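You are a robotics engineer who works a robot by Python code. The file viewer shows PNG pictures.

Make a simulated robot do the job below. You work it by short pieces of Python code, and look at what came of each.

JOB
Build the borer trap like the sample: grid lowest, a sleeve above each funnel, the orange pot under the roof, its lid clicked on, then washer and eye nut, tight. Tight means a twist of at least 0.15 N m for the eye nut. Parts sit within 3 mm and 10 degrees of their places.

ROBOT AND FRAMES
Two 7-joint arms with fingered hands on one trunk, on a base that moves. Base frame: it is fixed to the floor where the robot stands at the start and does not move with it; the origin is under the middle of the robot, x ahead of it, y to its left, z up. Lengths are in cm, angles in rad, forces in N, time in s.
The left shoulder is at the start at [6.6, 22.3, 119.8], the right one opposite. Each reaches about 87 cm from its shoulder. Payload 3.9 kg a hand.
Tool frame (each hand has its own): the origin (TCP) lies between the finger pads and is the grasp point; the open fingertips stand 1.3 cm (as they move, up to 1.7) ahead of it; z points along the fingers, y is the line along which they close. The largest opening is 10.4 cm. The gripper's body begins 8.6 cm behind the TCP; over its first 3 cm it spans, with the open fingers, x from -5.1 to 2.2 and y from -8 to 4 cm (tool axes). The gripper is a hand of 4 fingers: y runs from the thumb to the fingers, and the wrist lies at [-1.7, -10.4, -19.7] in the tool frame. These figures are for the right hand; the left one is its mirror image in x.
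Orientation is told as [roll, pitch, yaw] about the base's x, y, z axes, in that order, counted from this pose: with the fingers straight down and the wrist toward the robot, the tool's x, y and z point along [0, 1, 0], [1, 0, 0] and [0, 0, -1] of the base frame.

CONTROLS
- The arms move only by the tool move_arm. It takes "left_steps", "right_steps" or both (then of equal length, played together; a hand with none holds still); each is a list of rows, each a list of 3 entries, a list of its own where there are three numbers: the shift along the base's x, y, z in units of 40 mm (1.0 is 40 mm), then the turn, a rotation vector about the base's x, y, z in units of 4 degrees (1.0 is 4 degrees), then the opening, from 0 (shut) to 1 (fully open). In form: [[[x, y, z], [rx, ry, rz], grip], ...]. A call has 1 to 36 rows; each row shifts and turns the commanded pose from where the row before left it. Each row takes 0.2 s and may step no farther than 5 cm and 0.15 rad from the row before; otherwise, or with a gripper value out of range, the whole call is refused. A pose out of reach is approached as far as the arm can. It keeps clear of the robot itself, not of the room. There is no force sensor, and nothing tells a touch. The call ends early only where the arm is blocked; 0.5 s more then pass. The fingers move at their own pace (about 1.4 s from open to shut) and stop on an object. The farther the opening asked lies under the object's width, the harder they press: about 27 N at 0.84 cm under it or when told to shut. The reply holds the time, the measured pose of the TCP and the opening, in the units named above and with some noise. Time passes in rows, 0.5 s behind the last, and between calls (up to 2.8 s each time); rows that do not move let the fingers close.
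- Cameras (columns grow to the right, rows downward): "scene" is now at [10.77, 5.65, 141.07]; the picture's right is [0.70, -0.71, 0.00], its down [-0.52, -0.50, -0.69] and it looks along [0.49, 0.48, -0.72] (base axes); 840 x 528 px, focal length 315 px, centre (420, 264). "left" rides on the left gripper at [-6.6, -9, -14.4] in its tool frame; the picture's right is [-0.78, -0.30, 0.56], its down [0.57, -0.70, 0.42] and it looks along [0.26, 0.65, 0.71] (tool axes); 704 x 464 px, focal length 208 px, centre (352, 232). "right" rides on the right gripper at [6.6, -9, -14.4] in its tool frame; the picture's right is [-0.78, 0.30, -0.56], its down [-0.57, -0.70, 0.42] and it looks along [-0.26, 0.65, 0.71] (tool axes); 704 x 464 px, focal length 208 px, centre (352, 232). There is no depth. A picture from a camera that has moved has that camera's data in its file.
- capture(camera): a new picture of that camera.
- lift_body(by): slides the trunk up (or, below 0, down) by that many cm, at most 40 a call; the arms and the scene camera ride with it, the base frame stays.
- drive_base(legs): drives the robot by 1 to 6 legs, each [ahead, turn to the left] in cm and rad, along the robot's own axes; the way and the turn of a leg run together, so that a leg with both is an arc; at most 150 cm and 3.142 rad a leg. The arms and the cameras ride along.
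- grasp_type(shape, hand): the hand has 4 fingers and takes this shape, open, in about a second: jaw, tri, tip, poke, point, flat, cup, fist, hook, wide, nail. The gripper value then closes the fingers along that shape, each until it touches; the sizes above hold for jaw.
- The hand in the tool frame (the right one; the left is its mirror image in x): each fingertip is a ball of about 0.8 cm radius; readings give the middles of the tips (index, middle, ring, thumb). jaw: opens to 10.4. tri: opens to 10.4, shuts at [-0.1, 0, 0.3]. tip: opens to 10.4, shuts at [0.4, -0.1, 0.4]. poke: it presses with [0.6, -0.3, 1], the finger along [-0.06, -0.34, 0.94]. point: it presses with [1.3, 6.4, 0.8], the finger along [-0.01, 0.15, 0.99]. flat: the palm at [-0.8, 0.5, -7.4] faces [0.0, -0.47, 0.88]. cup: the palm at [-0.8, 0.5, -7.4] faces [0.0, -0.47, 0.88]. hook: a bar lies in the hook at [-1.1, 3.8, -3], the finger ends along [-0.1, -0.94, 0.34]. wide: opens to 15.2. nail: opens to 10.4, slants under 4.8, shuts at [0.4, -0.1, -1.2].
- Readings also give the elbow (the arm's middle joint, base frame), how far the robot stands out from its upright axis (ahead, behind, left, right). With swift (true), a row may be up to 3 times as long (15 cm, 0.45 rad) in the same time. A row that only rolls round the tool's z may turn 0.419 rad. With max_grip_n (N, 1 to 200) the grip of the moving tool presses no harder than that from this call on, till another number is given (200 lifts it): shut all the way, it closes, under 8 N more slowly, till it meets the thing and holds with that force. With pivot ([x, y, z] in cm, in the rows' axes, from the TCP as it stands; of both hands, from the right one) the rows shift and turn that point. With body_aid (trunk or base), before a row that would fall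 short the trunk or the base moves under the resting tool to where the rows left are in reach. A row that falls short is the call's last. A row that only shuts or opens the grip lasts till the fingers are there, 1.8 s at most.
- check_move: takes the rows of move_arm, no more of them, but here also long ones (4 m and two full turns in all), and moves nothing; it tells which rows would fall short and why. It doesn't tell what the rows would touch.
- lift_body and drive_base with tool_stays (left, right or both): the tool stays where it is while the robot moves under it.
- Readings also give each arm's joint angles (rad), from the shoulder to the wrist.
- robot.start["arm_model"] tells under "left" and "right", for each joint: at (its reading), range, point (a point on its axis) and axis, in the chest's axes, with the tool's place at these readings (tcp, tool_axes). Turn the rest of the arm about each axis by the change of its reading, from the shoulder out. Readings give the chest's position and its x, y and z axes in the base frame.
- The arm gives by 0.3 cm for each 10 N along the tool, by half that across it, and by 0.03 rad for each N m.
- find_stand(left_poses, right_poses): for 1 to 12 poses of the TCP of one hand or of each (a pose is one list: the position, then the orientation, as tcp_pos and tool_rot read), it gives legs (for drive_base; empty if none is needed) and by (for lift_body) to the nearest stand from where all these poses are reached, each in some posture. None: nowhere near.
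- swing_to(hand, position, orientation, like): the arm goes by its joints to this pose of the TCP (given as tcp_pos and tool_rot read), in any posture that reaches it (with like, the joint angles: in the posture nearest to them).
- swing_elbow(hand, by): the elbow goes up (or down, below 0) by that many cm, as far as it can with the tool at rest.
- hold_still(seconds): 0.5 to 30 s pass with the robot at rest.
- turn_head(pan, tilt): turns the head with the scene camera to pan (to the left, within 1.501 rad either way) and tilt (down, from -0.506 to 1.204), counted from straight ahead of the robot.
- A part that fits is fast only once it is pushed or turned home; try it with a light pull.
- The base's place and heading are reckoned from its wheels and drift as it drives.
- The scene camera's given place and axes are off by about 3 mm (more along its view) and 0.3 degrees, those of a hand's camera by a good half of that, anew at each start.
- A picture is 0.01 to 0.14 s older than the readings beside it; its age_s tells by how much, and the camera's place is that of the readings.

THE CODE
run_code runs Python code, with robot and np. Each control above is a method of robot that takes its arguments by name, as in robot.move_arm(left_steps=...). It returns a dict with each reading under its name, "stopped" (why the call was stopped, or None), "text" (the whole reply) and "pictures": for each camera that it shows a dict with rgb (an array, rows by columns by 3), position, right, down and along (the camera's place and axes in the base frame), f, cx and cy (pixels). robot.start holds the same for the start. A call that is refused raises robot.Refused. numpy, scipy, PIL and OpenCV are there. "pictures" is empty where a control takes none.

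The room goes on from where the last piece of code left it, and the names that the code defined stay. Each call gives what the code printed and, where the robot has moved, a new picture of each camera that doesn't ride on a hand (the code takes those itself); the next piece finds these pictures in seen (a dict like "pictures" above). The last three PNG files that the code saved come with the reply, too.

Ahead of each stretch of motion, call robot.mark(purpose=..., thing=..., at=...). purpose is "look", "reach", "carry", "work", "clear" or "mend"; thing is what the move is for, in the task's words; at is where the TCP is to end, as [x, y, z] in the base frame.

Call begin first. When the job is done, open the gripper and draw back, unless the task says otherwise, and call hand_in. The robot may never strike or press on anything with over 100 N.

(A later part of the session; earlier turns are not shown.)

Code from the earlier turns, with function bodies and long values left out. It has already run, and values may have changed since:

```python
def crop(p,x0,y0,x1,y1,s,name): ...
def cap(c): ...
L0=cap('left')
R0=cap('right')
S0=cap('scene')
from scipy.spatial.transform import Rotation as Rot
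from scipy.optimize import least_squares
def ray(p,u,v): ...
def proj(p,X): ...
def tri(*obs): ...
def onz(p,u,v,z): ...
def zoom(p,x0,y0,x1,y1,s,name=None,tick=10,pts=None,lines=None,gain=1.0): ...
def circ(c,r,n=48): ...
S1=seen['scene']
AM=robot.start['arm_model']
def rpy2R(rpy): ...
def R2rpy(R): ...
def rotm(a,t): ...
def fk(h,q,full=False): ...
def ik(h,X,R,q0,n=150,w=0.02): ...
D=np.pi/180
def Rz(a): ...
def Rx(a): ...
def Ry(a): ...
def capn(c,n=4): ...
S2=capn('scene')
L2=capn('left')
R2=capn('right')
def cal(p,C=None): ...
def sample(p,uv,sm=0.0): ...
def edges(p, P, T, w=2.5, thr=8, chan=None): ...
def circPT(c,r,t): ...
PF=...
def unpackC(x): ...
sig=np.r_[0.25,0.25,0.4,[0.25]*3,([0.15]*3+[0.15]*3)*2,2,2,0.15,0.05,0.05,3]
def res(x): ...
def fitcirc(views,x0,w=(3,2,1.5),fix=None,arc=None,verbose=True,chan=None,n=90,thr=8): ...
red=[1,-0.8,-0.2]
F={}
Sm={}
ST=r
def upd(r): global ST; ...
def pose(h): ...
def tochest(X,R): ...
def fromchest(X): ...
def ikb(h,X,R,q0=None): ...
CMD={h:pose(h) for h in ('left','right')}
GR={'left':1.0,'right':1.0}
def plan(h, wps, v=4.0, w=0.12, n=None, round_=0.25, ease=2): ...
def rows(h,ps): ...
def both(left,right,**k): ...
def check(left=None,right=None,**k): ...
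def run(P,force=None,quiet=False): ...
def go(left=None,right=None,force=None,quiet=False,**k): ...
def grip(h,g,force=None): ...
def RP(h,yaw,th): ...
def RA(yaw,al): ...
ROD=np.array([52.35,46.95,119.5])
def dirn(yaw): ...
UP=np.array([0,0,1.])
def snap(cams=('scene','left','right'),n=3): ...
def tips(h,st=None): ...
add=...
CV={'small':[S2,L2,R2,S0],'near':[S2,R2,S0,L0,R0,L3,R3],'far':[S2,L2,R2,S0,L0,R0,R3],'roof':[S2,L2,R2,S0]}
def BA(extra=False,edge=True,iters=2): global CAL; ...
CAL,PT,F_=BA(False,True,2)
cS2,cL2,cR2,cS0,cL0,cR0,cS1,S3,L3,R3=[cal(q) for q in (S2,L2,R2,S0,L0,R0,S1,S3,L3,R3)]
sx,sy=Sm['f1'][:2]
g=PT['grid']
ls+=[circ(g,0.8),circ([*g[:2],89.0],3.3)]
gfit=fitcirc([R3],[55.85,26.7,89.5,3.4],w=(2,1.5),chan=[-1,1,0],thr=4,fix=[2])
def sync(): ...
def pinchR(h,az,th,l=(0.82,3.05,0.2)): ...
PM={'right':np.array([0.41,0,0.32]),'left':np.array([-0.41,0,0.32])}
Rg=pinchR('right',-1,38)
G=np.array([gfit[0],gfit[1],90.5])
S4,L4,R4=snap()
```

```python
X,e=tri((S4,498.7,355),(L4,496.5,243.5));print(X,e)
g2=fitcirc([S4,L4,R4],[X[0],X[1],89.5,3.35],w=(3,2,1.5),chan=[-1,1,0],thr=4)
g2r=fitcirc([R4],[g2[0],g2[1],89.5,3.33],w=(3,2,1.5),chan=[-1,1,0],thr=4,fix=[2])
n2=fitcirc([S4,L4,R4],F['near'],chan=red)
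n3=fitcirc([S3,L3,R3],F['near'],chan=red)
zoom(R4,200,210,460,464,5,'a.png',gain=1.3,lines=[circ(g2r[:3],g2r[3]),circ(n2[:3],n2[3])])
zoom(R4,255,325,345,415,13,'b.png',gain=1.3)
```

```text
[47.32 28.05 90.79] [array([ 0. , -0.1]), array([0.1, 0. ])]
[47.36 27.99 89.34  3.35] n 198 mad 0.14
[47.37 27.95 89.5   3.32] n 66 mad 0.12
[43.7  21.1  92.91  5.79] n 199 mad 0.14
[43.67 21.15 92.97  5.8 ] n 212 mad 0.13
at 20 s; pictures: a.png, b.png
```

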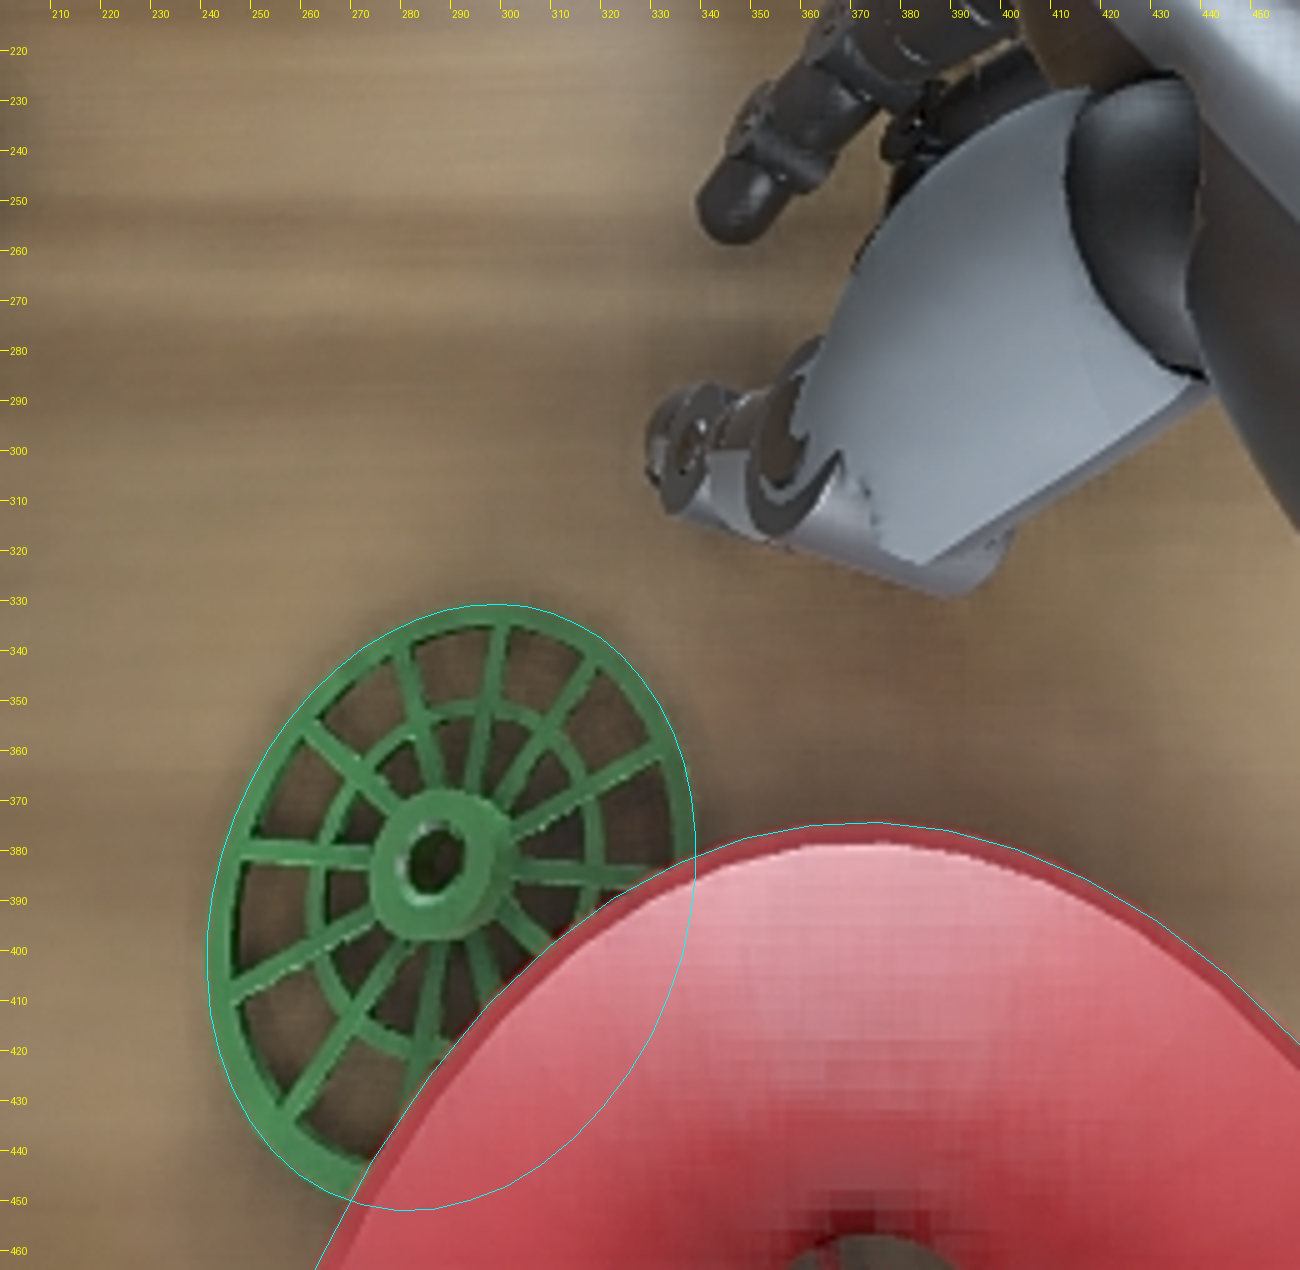

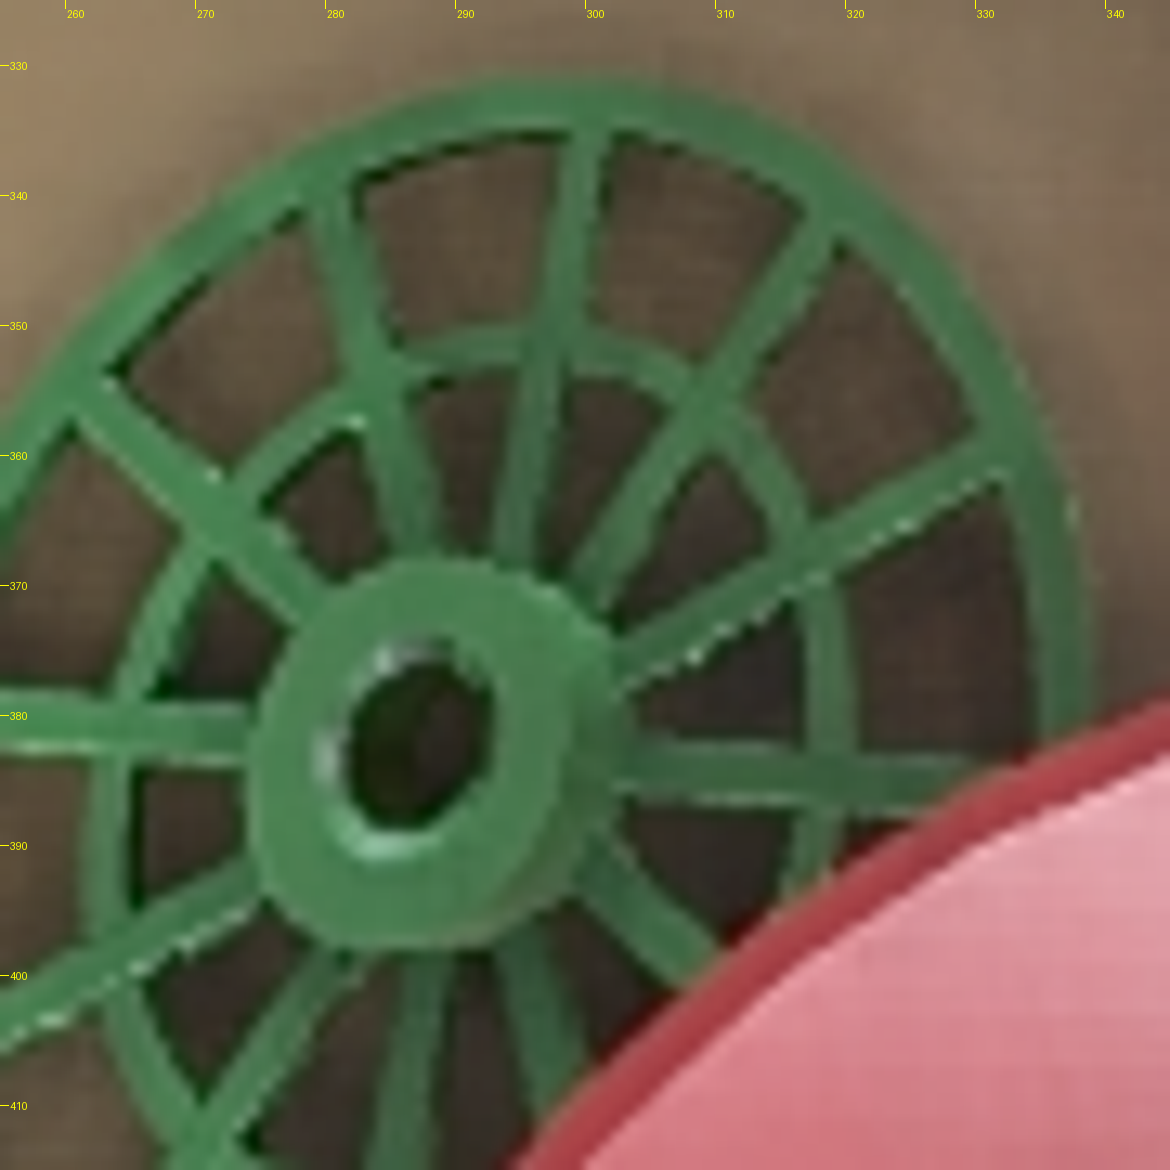

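```python
def plan(h,wps,v=4.0,w=0.12,n=None,round_=0.25,ease=2):
    X0,R0_=CMD[h];Xs=[X0];Rs=[R0_];Gs=[GR[h]]
    for X,R,g in wps:
        Xs.append(np.array(X,float));Rs.append(Rs[-1] if R is None else R);Gs.append(Gs[-1] if g is None else g)
    rv=np.array([Rot.from_matrix(R@R0_.T).as_rotvec() for R in Rs]);Q=np.c_[np.array(Xs),rv,np.arange(len(Xs))]
    pts=[Q[0]]
    for i in range(1,len(Q)-1):
        a=Q[i]+(Q[i-1]-Q[i])*round_;b=Q[i]+(Q[i+1]-Q[i])*round_
        for t in np.linspace(0,1,9): pts.append((1-t)**2*a+2*t*(1-t)*Q[i]+t*t*b)
    pts.append(Q[-1]);pts=np.array(pts)
    c=np.maximum(np.linalg.norm(np.diff(pts[:,:3],axis=0),axis=1)/v,np.linalg.norm(np.diff(pts[:,3:6],axis=0),axis=1)/w)+1e-6
    s=np.r_[0,np.cumsum(c)];L=s[-1]
    def prof(n): 
        k=np.arange(n);return np.minimum(1,np.minimum(k+1,n-k)/(ease+1))
    if n is None:
        n=1
        while prof(n).sum()<L: n+=1
    u=np.cumsum(prof(n));u=u/u[-1]*L
    P=np.stack([np.interp(u,s,pts[:,j]) for j in range(7)],1)
    # the grip changes in one step, at the start of the leg that asks for it
    return [(p[:3],Rot.from_rotvec(p[3:6]).as_matrix()@R0_,float(Gs[int(min(len(Gs)-1,max(1,np.ceil(p[6]-1e-6))))])) for p in P]
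def spheres(h,g,shape='tip'):
    w=0.85+g*5.1;s=1 if h=='right' else -1
    S=[(0.9,w,0.4,.9),(1.0,w+1.1,-1.4,1.0),(1.2,max(w+1.6,3.6),-3.5,1.1),(1.2,3.6,-5.8,1.2),(1.2,3,-8,1.4),(-1.1,3,-8,1.4),(-3.6,2.8,-8,1.5),
       (0,-w,0.2,.9),(0,-w-0.3,-2,1.1),(0,-max(w+0.6,3.0),-4.5,1.3),(0,-4.3,-8,2.3),(-1.5,-1,-10.5,3.7),(-1.5,-4.5,-12,3.7),(-1.7,-7,-15.5,4),(-1.7,-10.4,-19.7,5.5),(6.6,-9.8,-15.4,2.6),(4.5,-12,-18.5,2.5),
       (-3.4,3.3,-3.8,1.2),(-3.3,1.2,-3.8,1.1)]
    S+=[(-1.1,3.5,-3.2,1.2),(-1.1,1.3,-3.1,1.1)] if shape in('tip','nail') else [(-1.1,w,0.4,.9),(-1.1,w+1.1,-1.4,1.0),(-1.1,max(w+1.6,3.6),-3.5,1.1)]
    S=np.array(S,float);S[:,0]*=s;return S
OBS={'rod':(52.32,47.1,0.3,89,119.5),'cup':(52.32,47.1,3.7,89,95.5),'stand':(52.32,47.1,5,89,91.8),'sample':(77.6,30.9,8,89,117),'sampleeye':(77.6,30.9,1.5,89,124),
 'near':(43.7,21.13,5.8,91.5,92.95),'near2':(43.7,21.13,4.4,89,91.5),'far':(73.05,49.45,6.8,89,92.9),'small':(31.05,70.3,4.8,89,92.9),'roof':(61.14,79.15,5,89,92.8),'pot':(69.5,59.25,1.5,89,92.3),'lid':(58.45,64.4,2,89,90.4),'nut':(46.5,78.3,1.5,89,94.5),
 'sl1':(34.03,51.86,.7,89,93.8),'sl2':(35.53,47.06,.7,89,93.8),'sl3':(37,42.39,.7,89,93.8),'board':(55,45,200,0,89.2)}
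def clear(h,ps,shape='tip',skip=()):
    out={}
    for i,(X,R,g) in enumerate(ps):
        S=spheres(h,g,shape);C=X+S[:,:3]@R.T
        for k,(x,y,r,z0,z1) in OBS.items():
            if k in skip: continue
            dr=np.hypot(C[:,0]-x,C[:,1]-y)-r;dz=np.maximum(C[:,2]-z1,z0-C[:,2])
            d=np.where((dr>0)&(dz>0),np.hypot(dr,dz),np.maximum(dr,dz))-S[:,3]
            if d.min()<out.get(k,(99,))[0]: out[k]=(round(d.min(),1),i,int(d.argmin()))
    print(h,'clearance',{k:tuple(float(t) for t in v) for k,v in sorted(out.items(),key=lambda t:t[1][0]) if v[0]<6})
def mutual(P,shapes=('tip','tip')):
    n=max(len(p) for p in P.values());m=99
    for i in range(n):
        cs=[]
        for h,sh in zip(('left','right'),shapes):
            X,R,g=P[h][i] if h in P else (*CMD[h],GR[h]);S=spheres(h,g,sh);cs.append((X+S[:,:3]@R.T,S[:,3]))
        m=min(m,(np.linalg.norm(cs[0][0][:,None]-cs[1][0][None],axis=2)-cs[0][1][:,None]-cs[1][1][None]).min())
    print('hand to hand',round(m,1))
print(proj(S4,tips('right')[[0,3]]),proj(L4,tips('right')[[0,3]]))
sync()
RgL=pinchR('left',-25,32);G=np.array([47.36,27.98,90.62]);XgL=G-RgL@PM['left']
Robs=pinchR('right',14,38)
wl=[([39,45,109],pinchR('left',-40,25),0.27),(XgL+UP*5+dirn(70)*1.0,RgL,None)]
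wr=[(CMD['right'][0]+UP*8,None,None),([58,24,115],Robs,None)]
P=both(wl,wr)
clear('left',P['left']+[(XgL,RgL,0.27)]);clear('right',P['right']);mutual(P)
check(wl,wr)
print(ikb('left',XgL,RgL),ikb('left',ROD+UP*3,pinchR('left',-14,32)),ikb('left',ROD-UP*23,pinchR('left',-14,32)))
```

```text
[[506.85 314.61]
 [509.43 331.33]] [[451.67 250.83]
 [469.   245.27]]
left clearance {'board': (0.5, 16.0, 0.0), 'near': (0.7, 16.0, 7.0), 'near2': (1.9, 16.0, 7.0), 'rod': (4.7, 11.0, 6.0), 'stand': (5.9, 16.0, 6.0)}
right clearance {'board': (1.1, 0.0, 0.0), 'near': (3.2, 0.0, 9.0), 'near2': (5.1, 0.0, 9.0)}
hand to hand 13.0
rows [16, 16]
every row is in reach
left fingertips at the last pose, as now bent (base frame): [[49.7, 28.7, 95.6], [49.5, 30.4, 94.5], [46.4, 34.8, 98.8], [44.8, 29.1, 95.6]]
right fingertips at the last pose, as now bent (base frame): [[59.8, 25.3, 114.9], [58.9, 20.4, 117.9], [59.0, 18.3, 117.6], [55.8, 23.4, 115.0]]
(array([ 0.66,  0.46, -1.09,  2.  ,  0.39, -1.16,  1.48]), np.float64(0.0), np.float64(0.51), array([16.46, 66.24, 99.92])) (array([ 1.52,  1.21, -0.98,  2.06,  1.49, -1.17,  1.5 ]), np.float64(0.0), np.float64(0.46), array([ 15.09,  77.64, 128.66])) (array([ 0.67,  0.87, -0.83,  2.09,  0.72, -1.09,  1.42]), np.float64(0.0), np.float64(0.42), array([ 12.54,  75.74, 106.55]))
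at 20 s; pictures: scene
```

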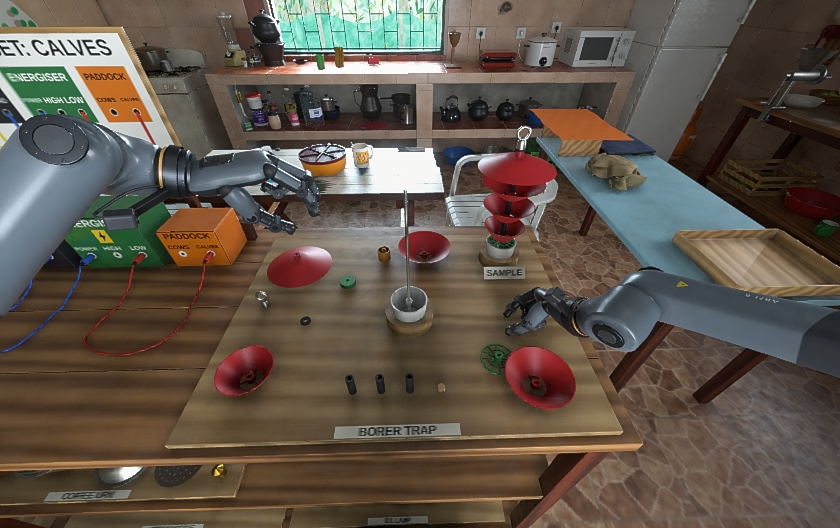

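```python
def ikstep(h,X,R,q,ng=0.05):
    rg=np.array(AM[h]['range']);mid=rg.mean(1);half=(rg[:,1]-rg[:,0])/2;q=np.array(q,float);X,R=tochest(X,R)
    for it in range(12):
        x,r,P,A=fk(h,q,True);e=np.r_[(X-x)/20,Rot.from_matrix(R@r.T).as_rotvec()]
        J=np.vstack([np.cross(A,x-P).T/20,A.T]);dq=J.T@np.linalg.solve(J@J.T+1e-3*np.eye(6),e)
        if it<4: dq+=(np.eye(7)-np.linalg.pinv(J)@J)@(-((q-mid)/half)**5/half)*ng
        q=np.clip(q+dq*min(1,.3/max(1e-9,np.abs(dq).max())),rg[:,0],rg[:,1])
    return q
def armsph(h,q):
    x,r,P,A=fk(h,q,True);a=A[4];w=P[4]+a*((P[5]-P[4])@a)
    C=[P[3]+(w-P[3])*t for t in np.linspace(0,1,8)]+[P[5]]+[P[1]+(P[3]-P[1])*t for t in (.5,.75)]
    return np.array([fromchest(c) for c in C]),np.array([6.5,6,5.5,5,4.5,4.5,5,5.3,5.3,6,6])
def armclear(h,ps,skip=()):
    q=ST[h+'_joint angles'];out={};rg=np.array(AM[h]['range']);mm=9
    for i,(X,R,g) in enumerate(ps):
        q=ikstep(h,X,R,q);C,rr=armsph(h,q);mm=min(mm,np.minimum(q-rg[:,0],rg[:,1]-q).min())
        for k,(x,y,r,z0,z1) in OBS.items():
            if k in skip: continue
            dr=np.hypot(C[:,0]-x,C[:,1]-y)-r;dz=np.maximum(C[:,2]-z1,z0-C[:,2])
            d=np.where((dr>0)&(dz>0),np.hypot(dr,dz),np.maximum(dr,dz))-rr
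            if d.min()<out.get(k,(99,))[0]: out[k]=(round(d.min(),1),i,int(d.argmin()))
    print(h,'arm clearance',{k:tuple(float(t) for t in v) for k,v in sorted(out.items(),key=lambda t:t[1][0]) if v[0]<9},'q',q,'margin',round(mm,2),'elbow',C[0])
armclear('left',P['left']+[(XgL,RgL,0.27)]);armclear('right',P['right'])
```

```text
left arm clearance {'small': (7.0, 16.0, 0.0), 'sl3': (7.1, 16.0, 7.0), 'sl2': (7.6, 16.0, 6.0), 'sl1': (8.1, 16.0, 4.0), 'board': (8.5, 16.0, 0.0)} q [ 0.82  0.57 -1.23  2.02  0.44 -1.07  1.65] margin 0.02 elbow [ 18.94  68.8  104.19]
right arm clearance {} q [ 1.05  1.67 -0.93  1.75 -1.04  0.88 -2.62] margin 0.38 elbow [ 27.46 -13.55 126.78]
at 20 s; pictures: none, as the robot has not moved
```

```python
robot.mark(purpose="mend",thing="grid",at=list(XgL))
upd(robot.grasp_type(shape="tip",hand="left"));GR['left']=1.0
sync()
wl=[([40.5,44,109],pinchR('left',-36,25),0.27),(XgL+UP*4+dirn(70)*1.0,RgL,None)]
P=both(wl,wr);clear('left',P['left']);armclear('left',P['left'])
r=run(P)
S5,L5,R5=snap()
zoom(L5,0,0,704,464,2,'a.png',tick=20,pts=list(tips('left')[[0,3]])+[[47.36,27.98,90.8]])
zoom(R5,0,0,704,464,2,'b.png',tick=20,pts=list(tips('left')[[0,3]])+[[47.36,27.98,90.8],PT['rodtop']])
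```

```text
left clearance {'near': (2.1, 15.0, 7.0), 'near2': (4.1, 15.0, 7.0), 'rod': (4.4, 11.0, 6.0), 'board': (4.5, 15.0, 0.0)}
left arm clearance {'small': (8.2, 15.0, 0.0)} q [ 0.87  0.61 -1.17  2.09  0.53 -1.13  1.64] margin 0.04 elbow [ 19.53  69.82 105.96]
left X [47.27 29.46 94.57] err [-0.13 -0.03 -0.11] rot err deg [-0.22 -0.02 -0.12] w 2.96 
 tips [[-0.85, 2.17, 0.4], [1.04, -0.3, -4.58], [3.02, -0.67, -5.39], [-0.05, -2.34, 0.18]] q [0.862, 0.609, -1.164, 2.096, 0.527, -1.131, 1.634] elbow [19.23, 69.66, 105.87]
right X [ 58.11  23.96 114.97] err [ 0.11 -0.04 -0.03] rot err deg [ 0.02  0.33 -0.17] w 2.93 
 tips [[0.87, 2.12, 0.44], [-1.09, -0.26, -4.47], [-3.02, -0.67, -5.34], [-0.03, -2.14, 0.3]] q [1.065, 1.674, -0.946, 1.756, -1.031, 0.878, -2.627] elbow [27.27, -13.79, 126.83]
at 24 s; pictures: scene, a.png, b.png
```

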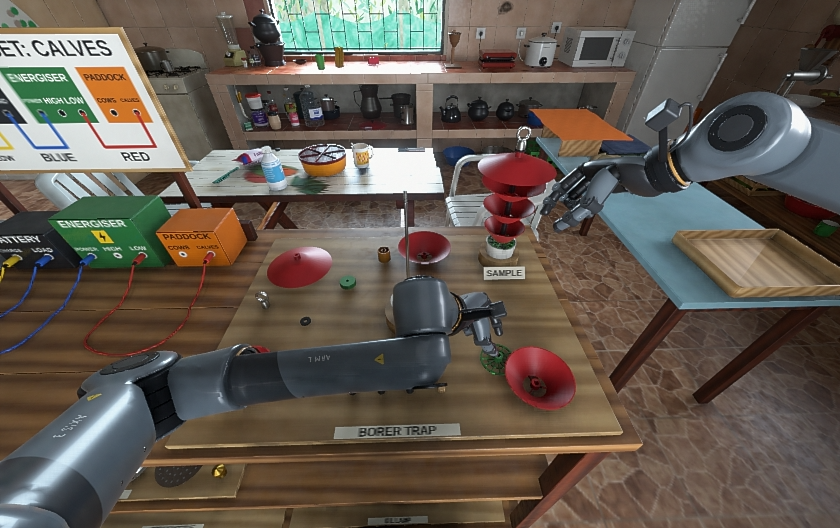

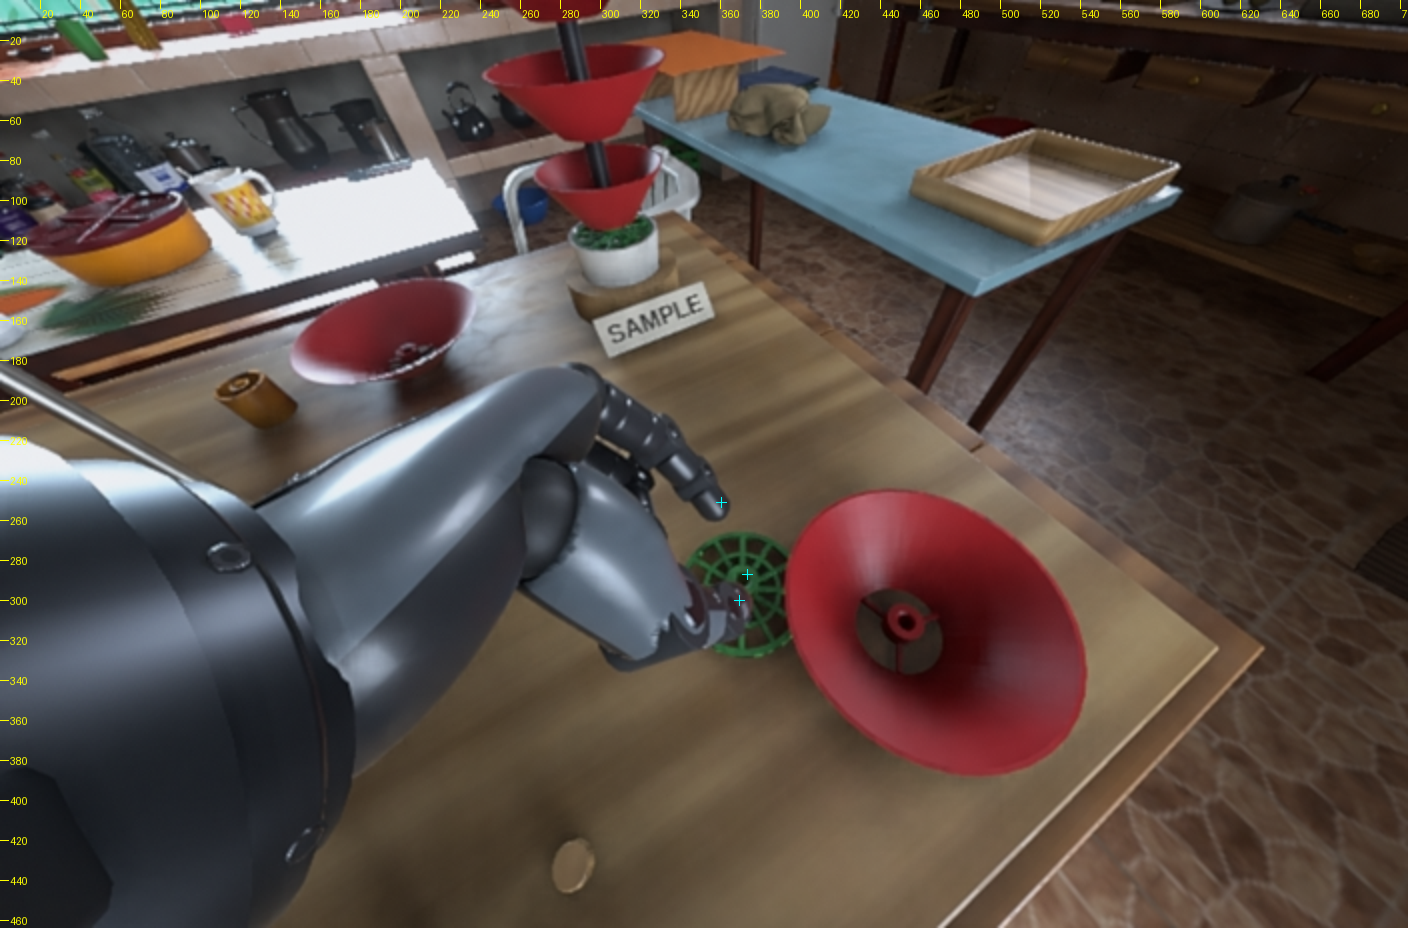

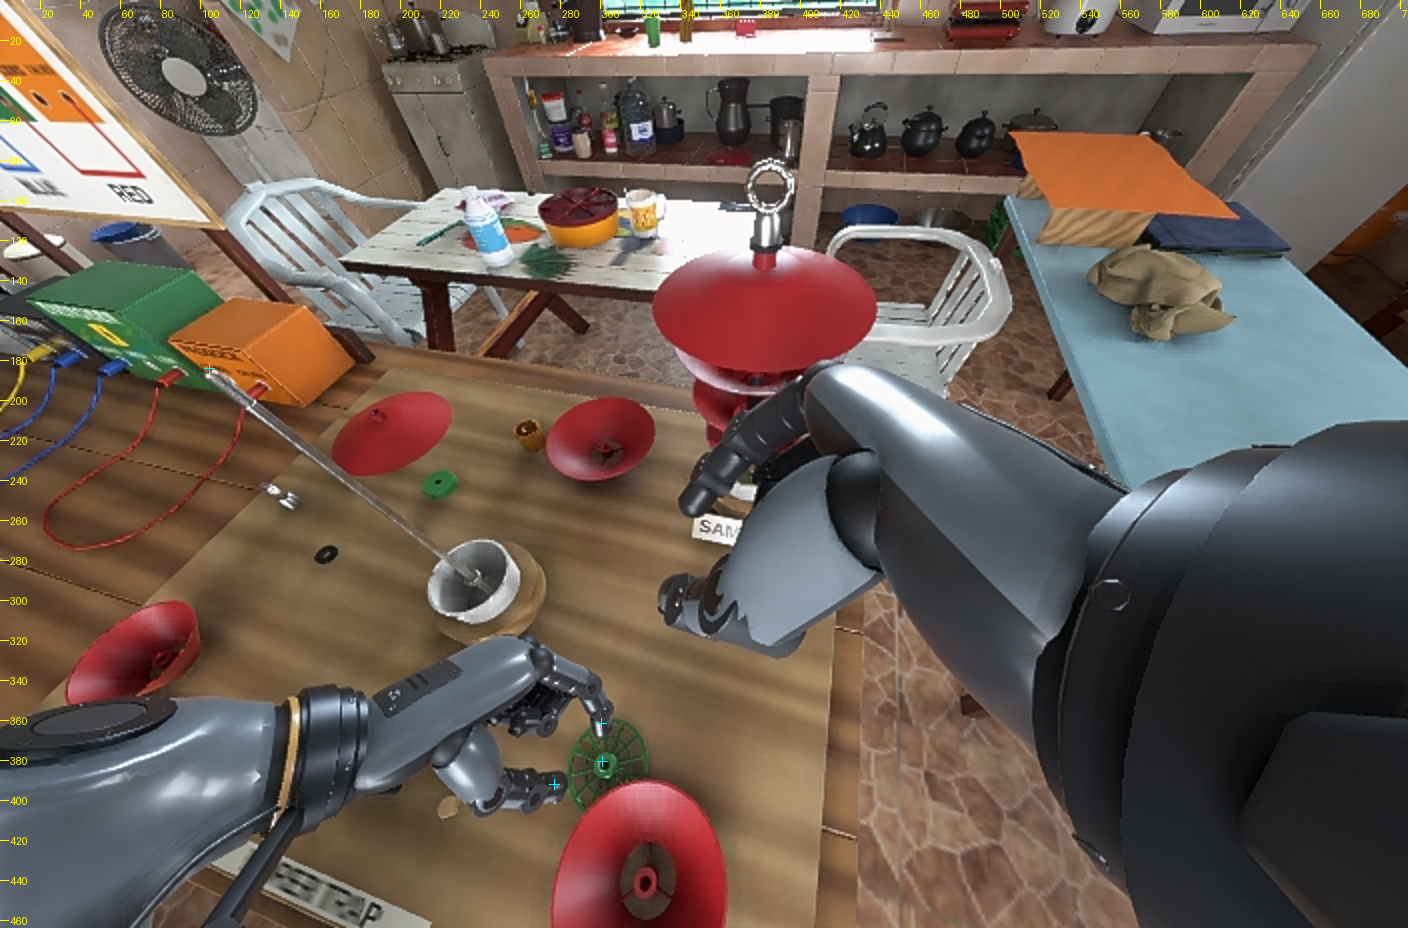

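```python
Z={k:np.zeros(6) for k in CAL}
L5r=cal(L5,Z);R5r=cal(R5,Z);S5r=cal(S5,Z)
tp=list(tips('left')[[0,3]])
zoom(L5r,320,220,420,340,10,'a.png',gain=1.4,pts=tp)
zoom(R5r,250,330,340,420,12,'b.png',gain=1.4,pts=tp)
zoom(S5r,455,310,525,390,13,'c.png',gain=1.4,pts=tp)
for p in (L5,L5r,R5,R5r,S5,S5r):
    fitcirc([p],[47.36,27.98,89.45,3.33],w=(3,3,2,1.5),chan=[-1,1,0],thr=4,fix=[2])
```

```text
[47.17 28.24 89.45  3.32] n 53 mad 0.12
[47.23 27.9  89.45  3.18] n 56 mad 0.18
[47.25 27.74 89.45  3.34] n 62 mad 0.13
[47.3  27.71 89.45  3.34] n 62 mad 0.13
[47.43 27.95 89.45  3.45] n 57 mad 0.13
[46.86 27.72 89.45  3.4 ] n 58 mad 0.13
at 24 s; pictures: a.png, b.png, c.png
```

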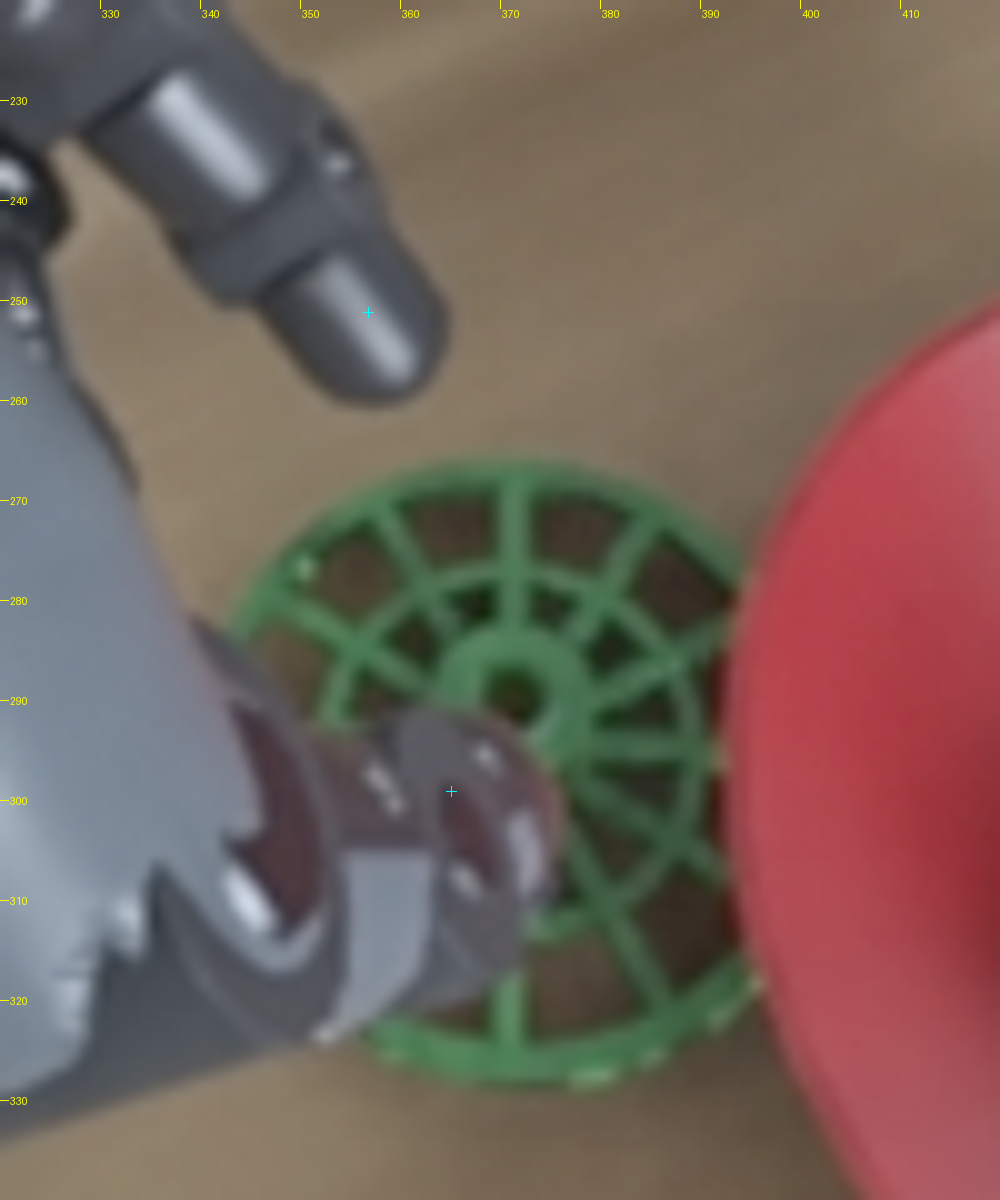

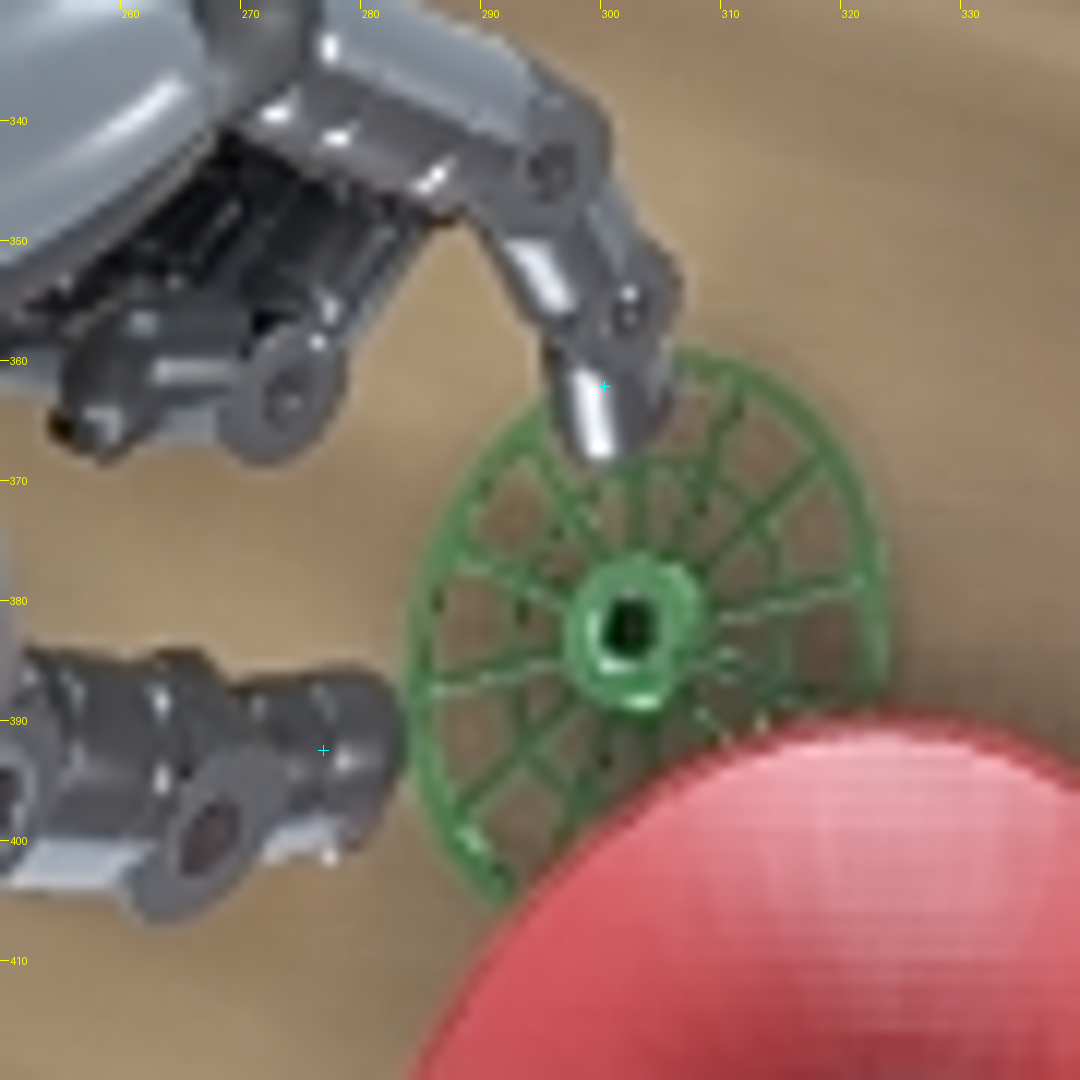

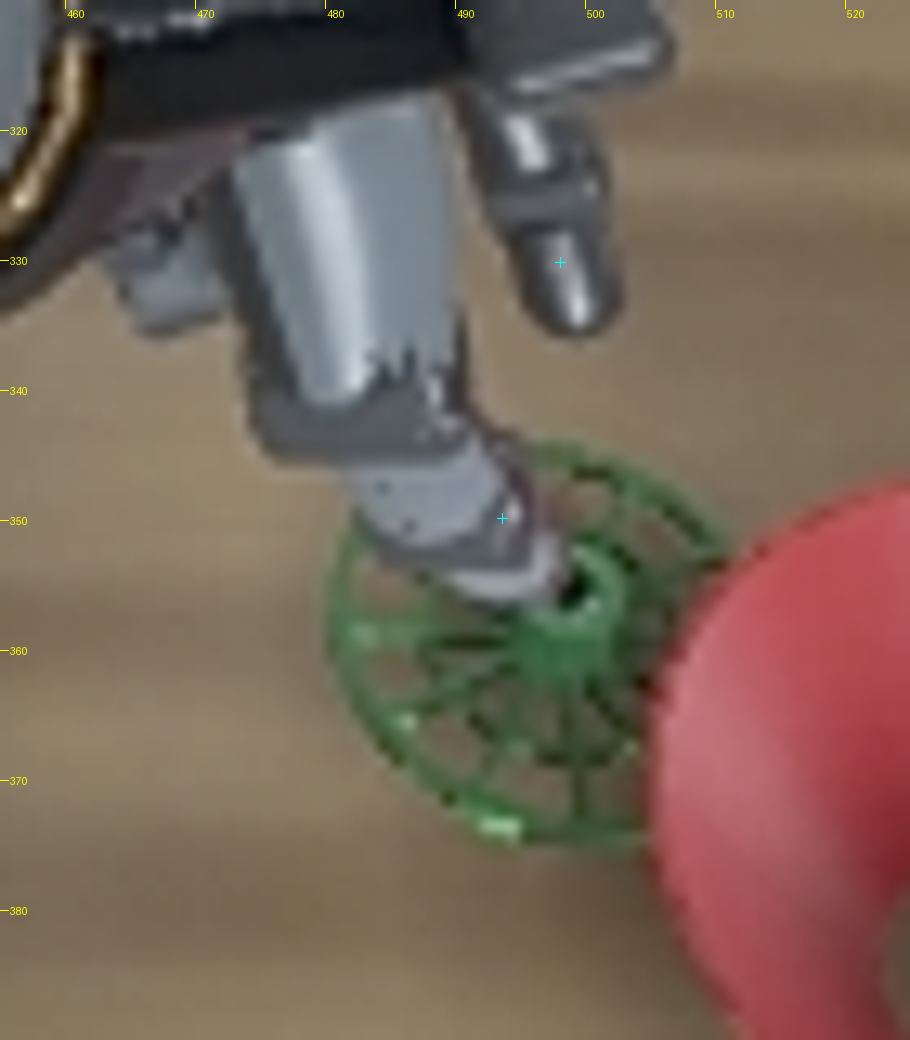

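```python
for st in (robot.start,S3['ST'],S4['ST'],S5['ST']):
    C=np.array(st['chest axes']).T
    for h in ('left','right'):
        x,r_=fk(h,st[h+'_joint angles']);X=C@x+st['chest position'];R=C@r_
        print(h,np.array(st[h+'_tcp_pos'])-X,Rot.from_matrix(rpy2R(st[h+'_tool_rot'])@R.T).as_rotvec()/D,st['chest position'])
for p,h in ((L3,'left'),(L4,'left'),(L5,'left'),(R3,'right'),(R4,'right'),(R5,'right')):
    q=p['raw'];st=q['ST'];R=rpy2R(st[h+'_tool_rot']);print(R.T@(q['position']-st[h+'_tcp_pos']),np.round(R.T@q['along'],3).tolist(),np.round(R.T@q['right'],3).tolist())
zoom(R5,20,170,340,340,5,'a.png',gain=1.2)
zoom(L5,90,20,550,400,3,'b.png',gain=1.2,tick=20)
```

```text
left [0.06 0.08 0.03] [-0.03 -0.11  0.06] [-0.0, -0.02, 119.58]
right [0.03 0.04 0.19] [-0.07 -0.12  0.07] [-0.0, -0.02, 119.58]
left [ 0.14  0.07 -0.06] [ 0.05 -0.04  0.  ] [-1.7, 29.64, 119.96]
right [-0.    0.   -0.14] [-0.05  0.12 -0.14] [-1.7, 29.64, 119.96]
left [ 0.14  0.07 -0.12] [-0.01 -0.    0.11] [-1.69, 29.66, 119.95]
right [ 0.13  0.12 -0.05] [-0.02 -0.15 -0.05] [-1.69, 29.66, 119.95]
left [-0.03  0.12  0.02] [-0.05 -0.01  0.02] [-1.63, 29.58, 119.86]
right [0.1  0.2  0.17] [-0.01 -0.03 -0.11] [-1.63, 29.58, 119.86]
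[ -6.79  -9.1  -14.43] [0.265, 0.649, 0.713] [-0.776, -0.296, 0.557]
[ -6.76  -9.09 -14.46] [0.263, 0.648, 0.715] [-0.777, -0.297, 0.555]
[ -6.68  -9.   -14.44] [0.266, 0.648, 0.713] [-0.776, -0.295, 0.558]
[  6.77  -8.84 -14.29] [-0.265, 0.649, 0.713] [-0.775, 0.297, -0.558]
[  6.68  -8.89 -14.43] [-0.266, 0.649, 0.713] [-0.775, 0.296, -0.558]
[  6.47  -9.1  -14.31] [-0.263, 0.649, 0.714] [-0.775, 0.298, -0.557]
at 24 s; pictures: a.png, b.png
```

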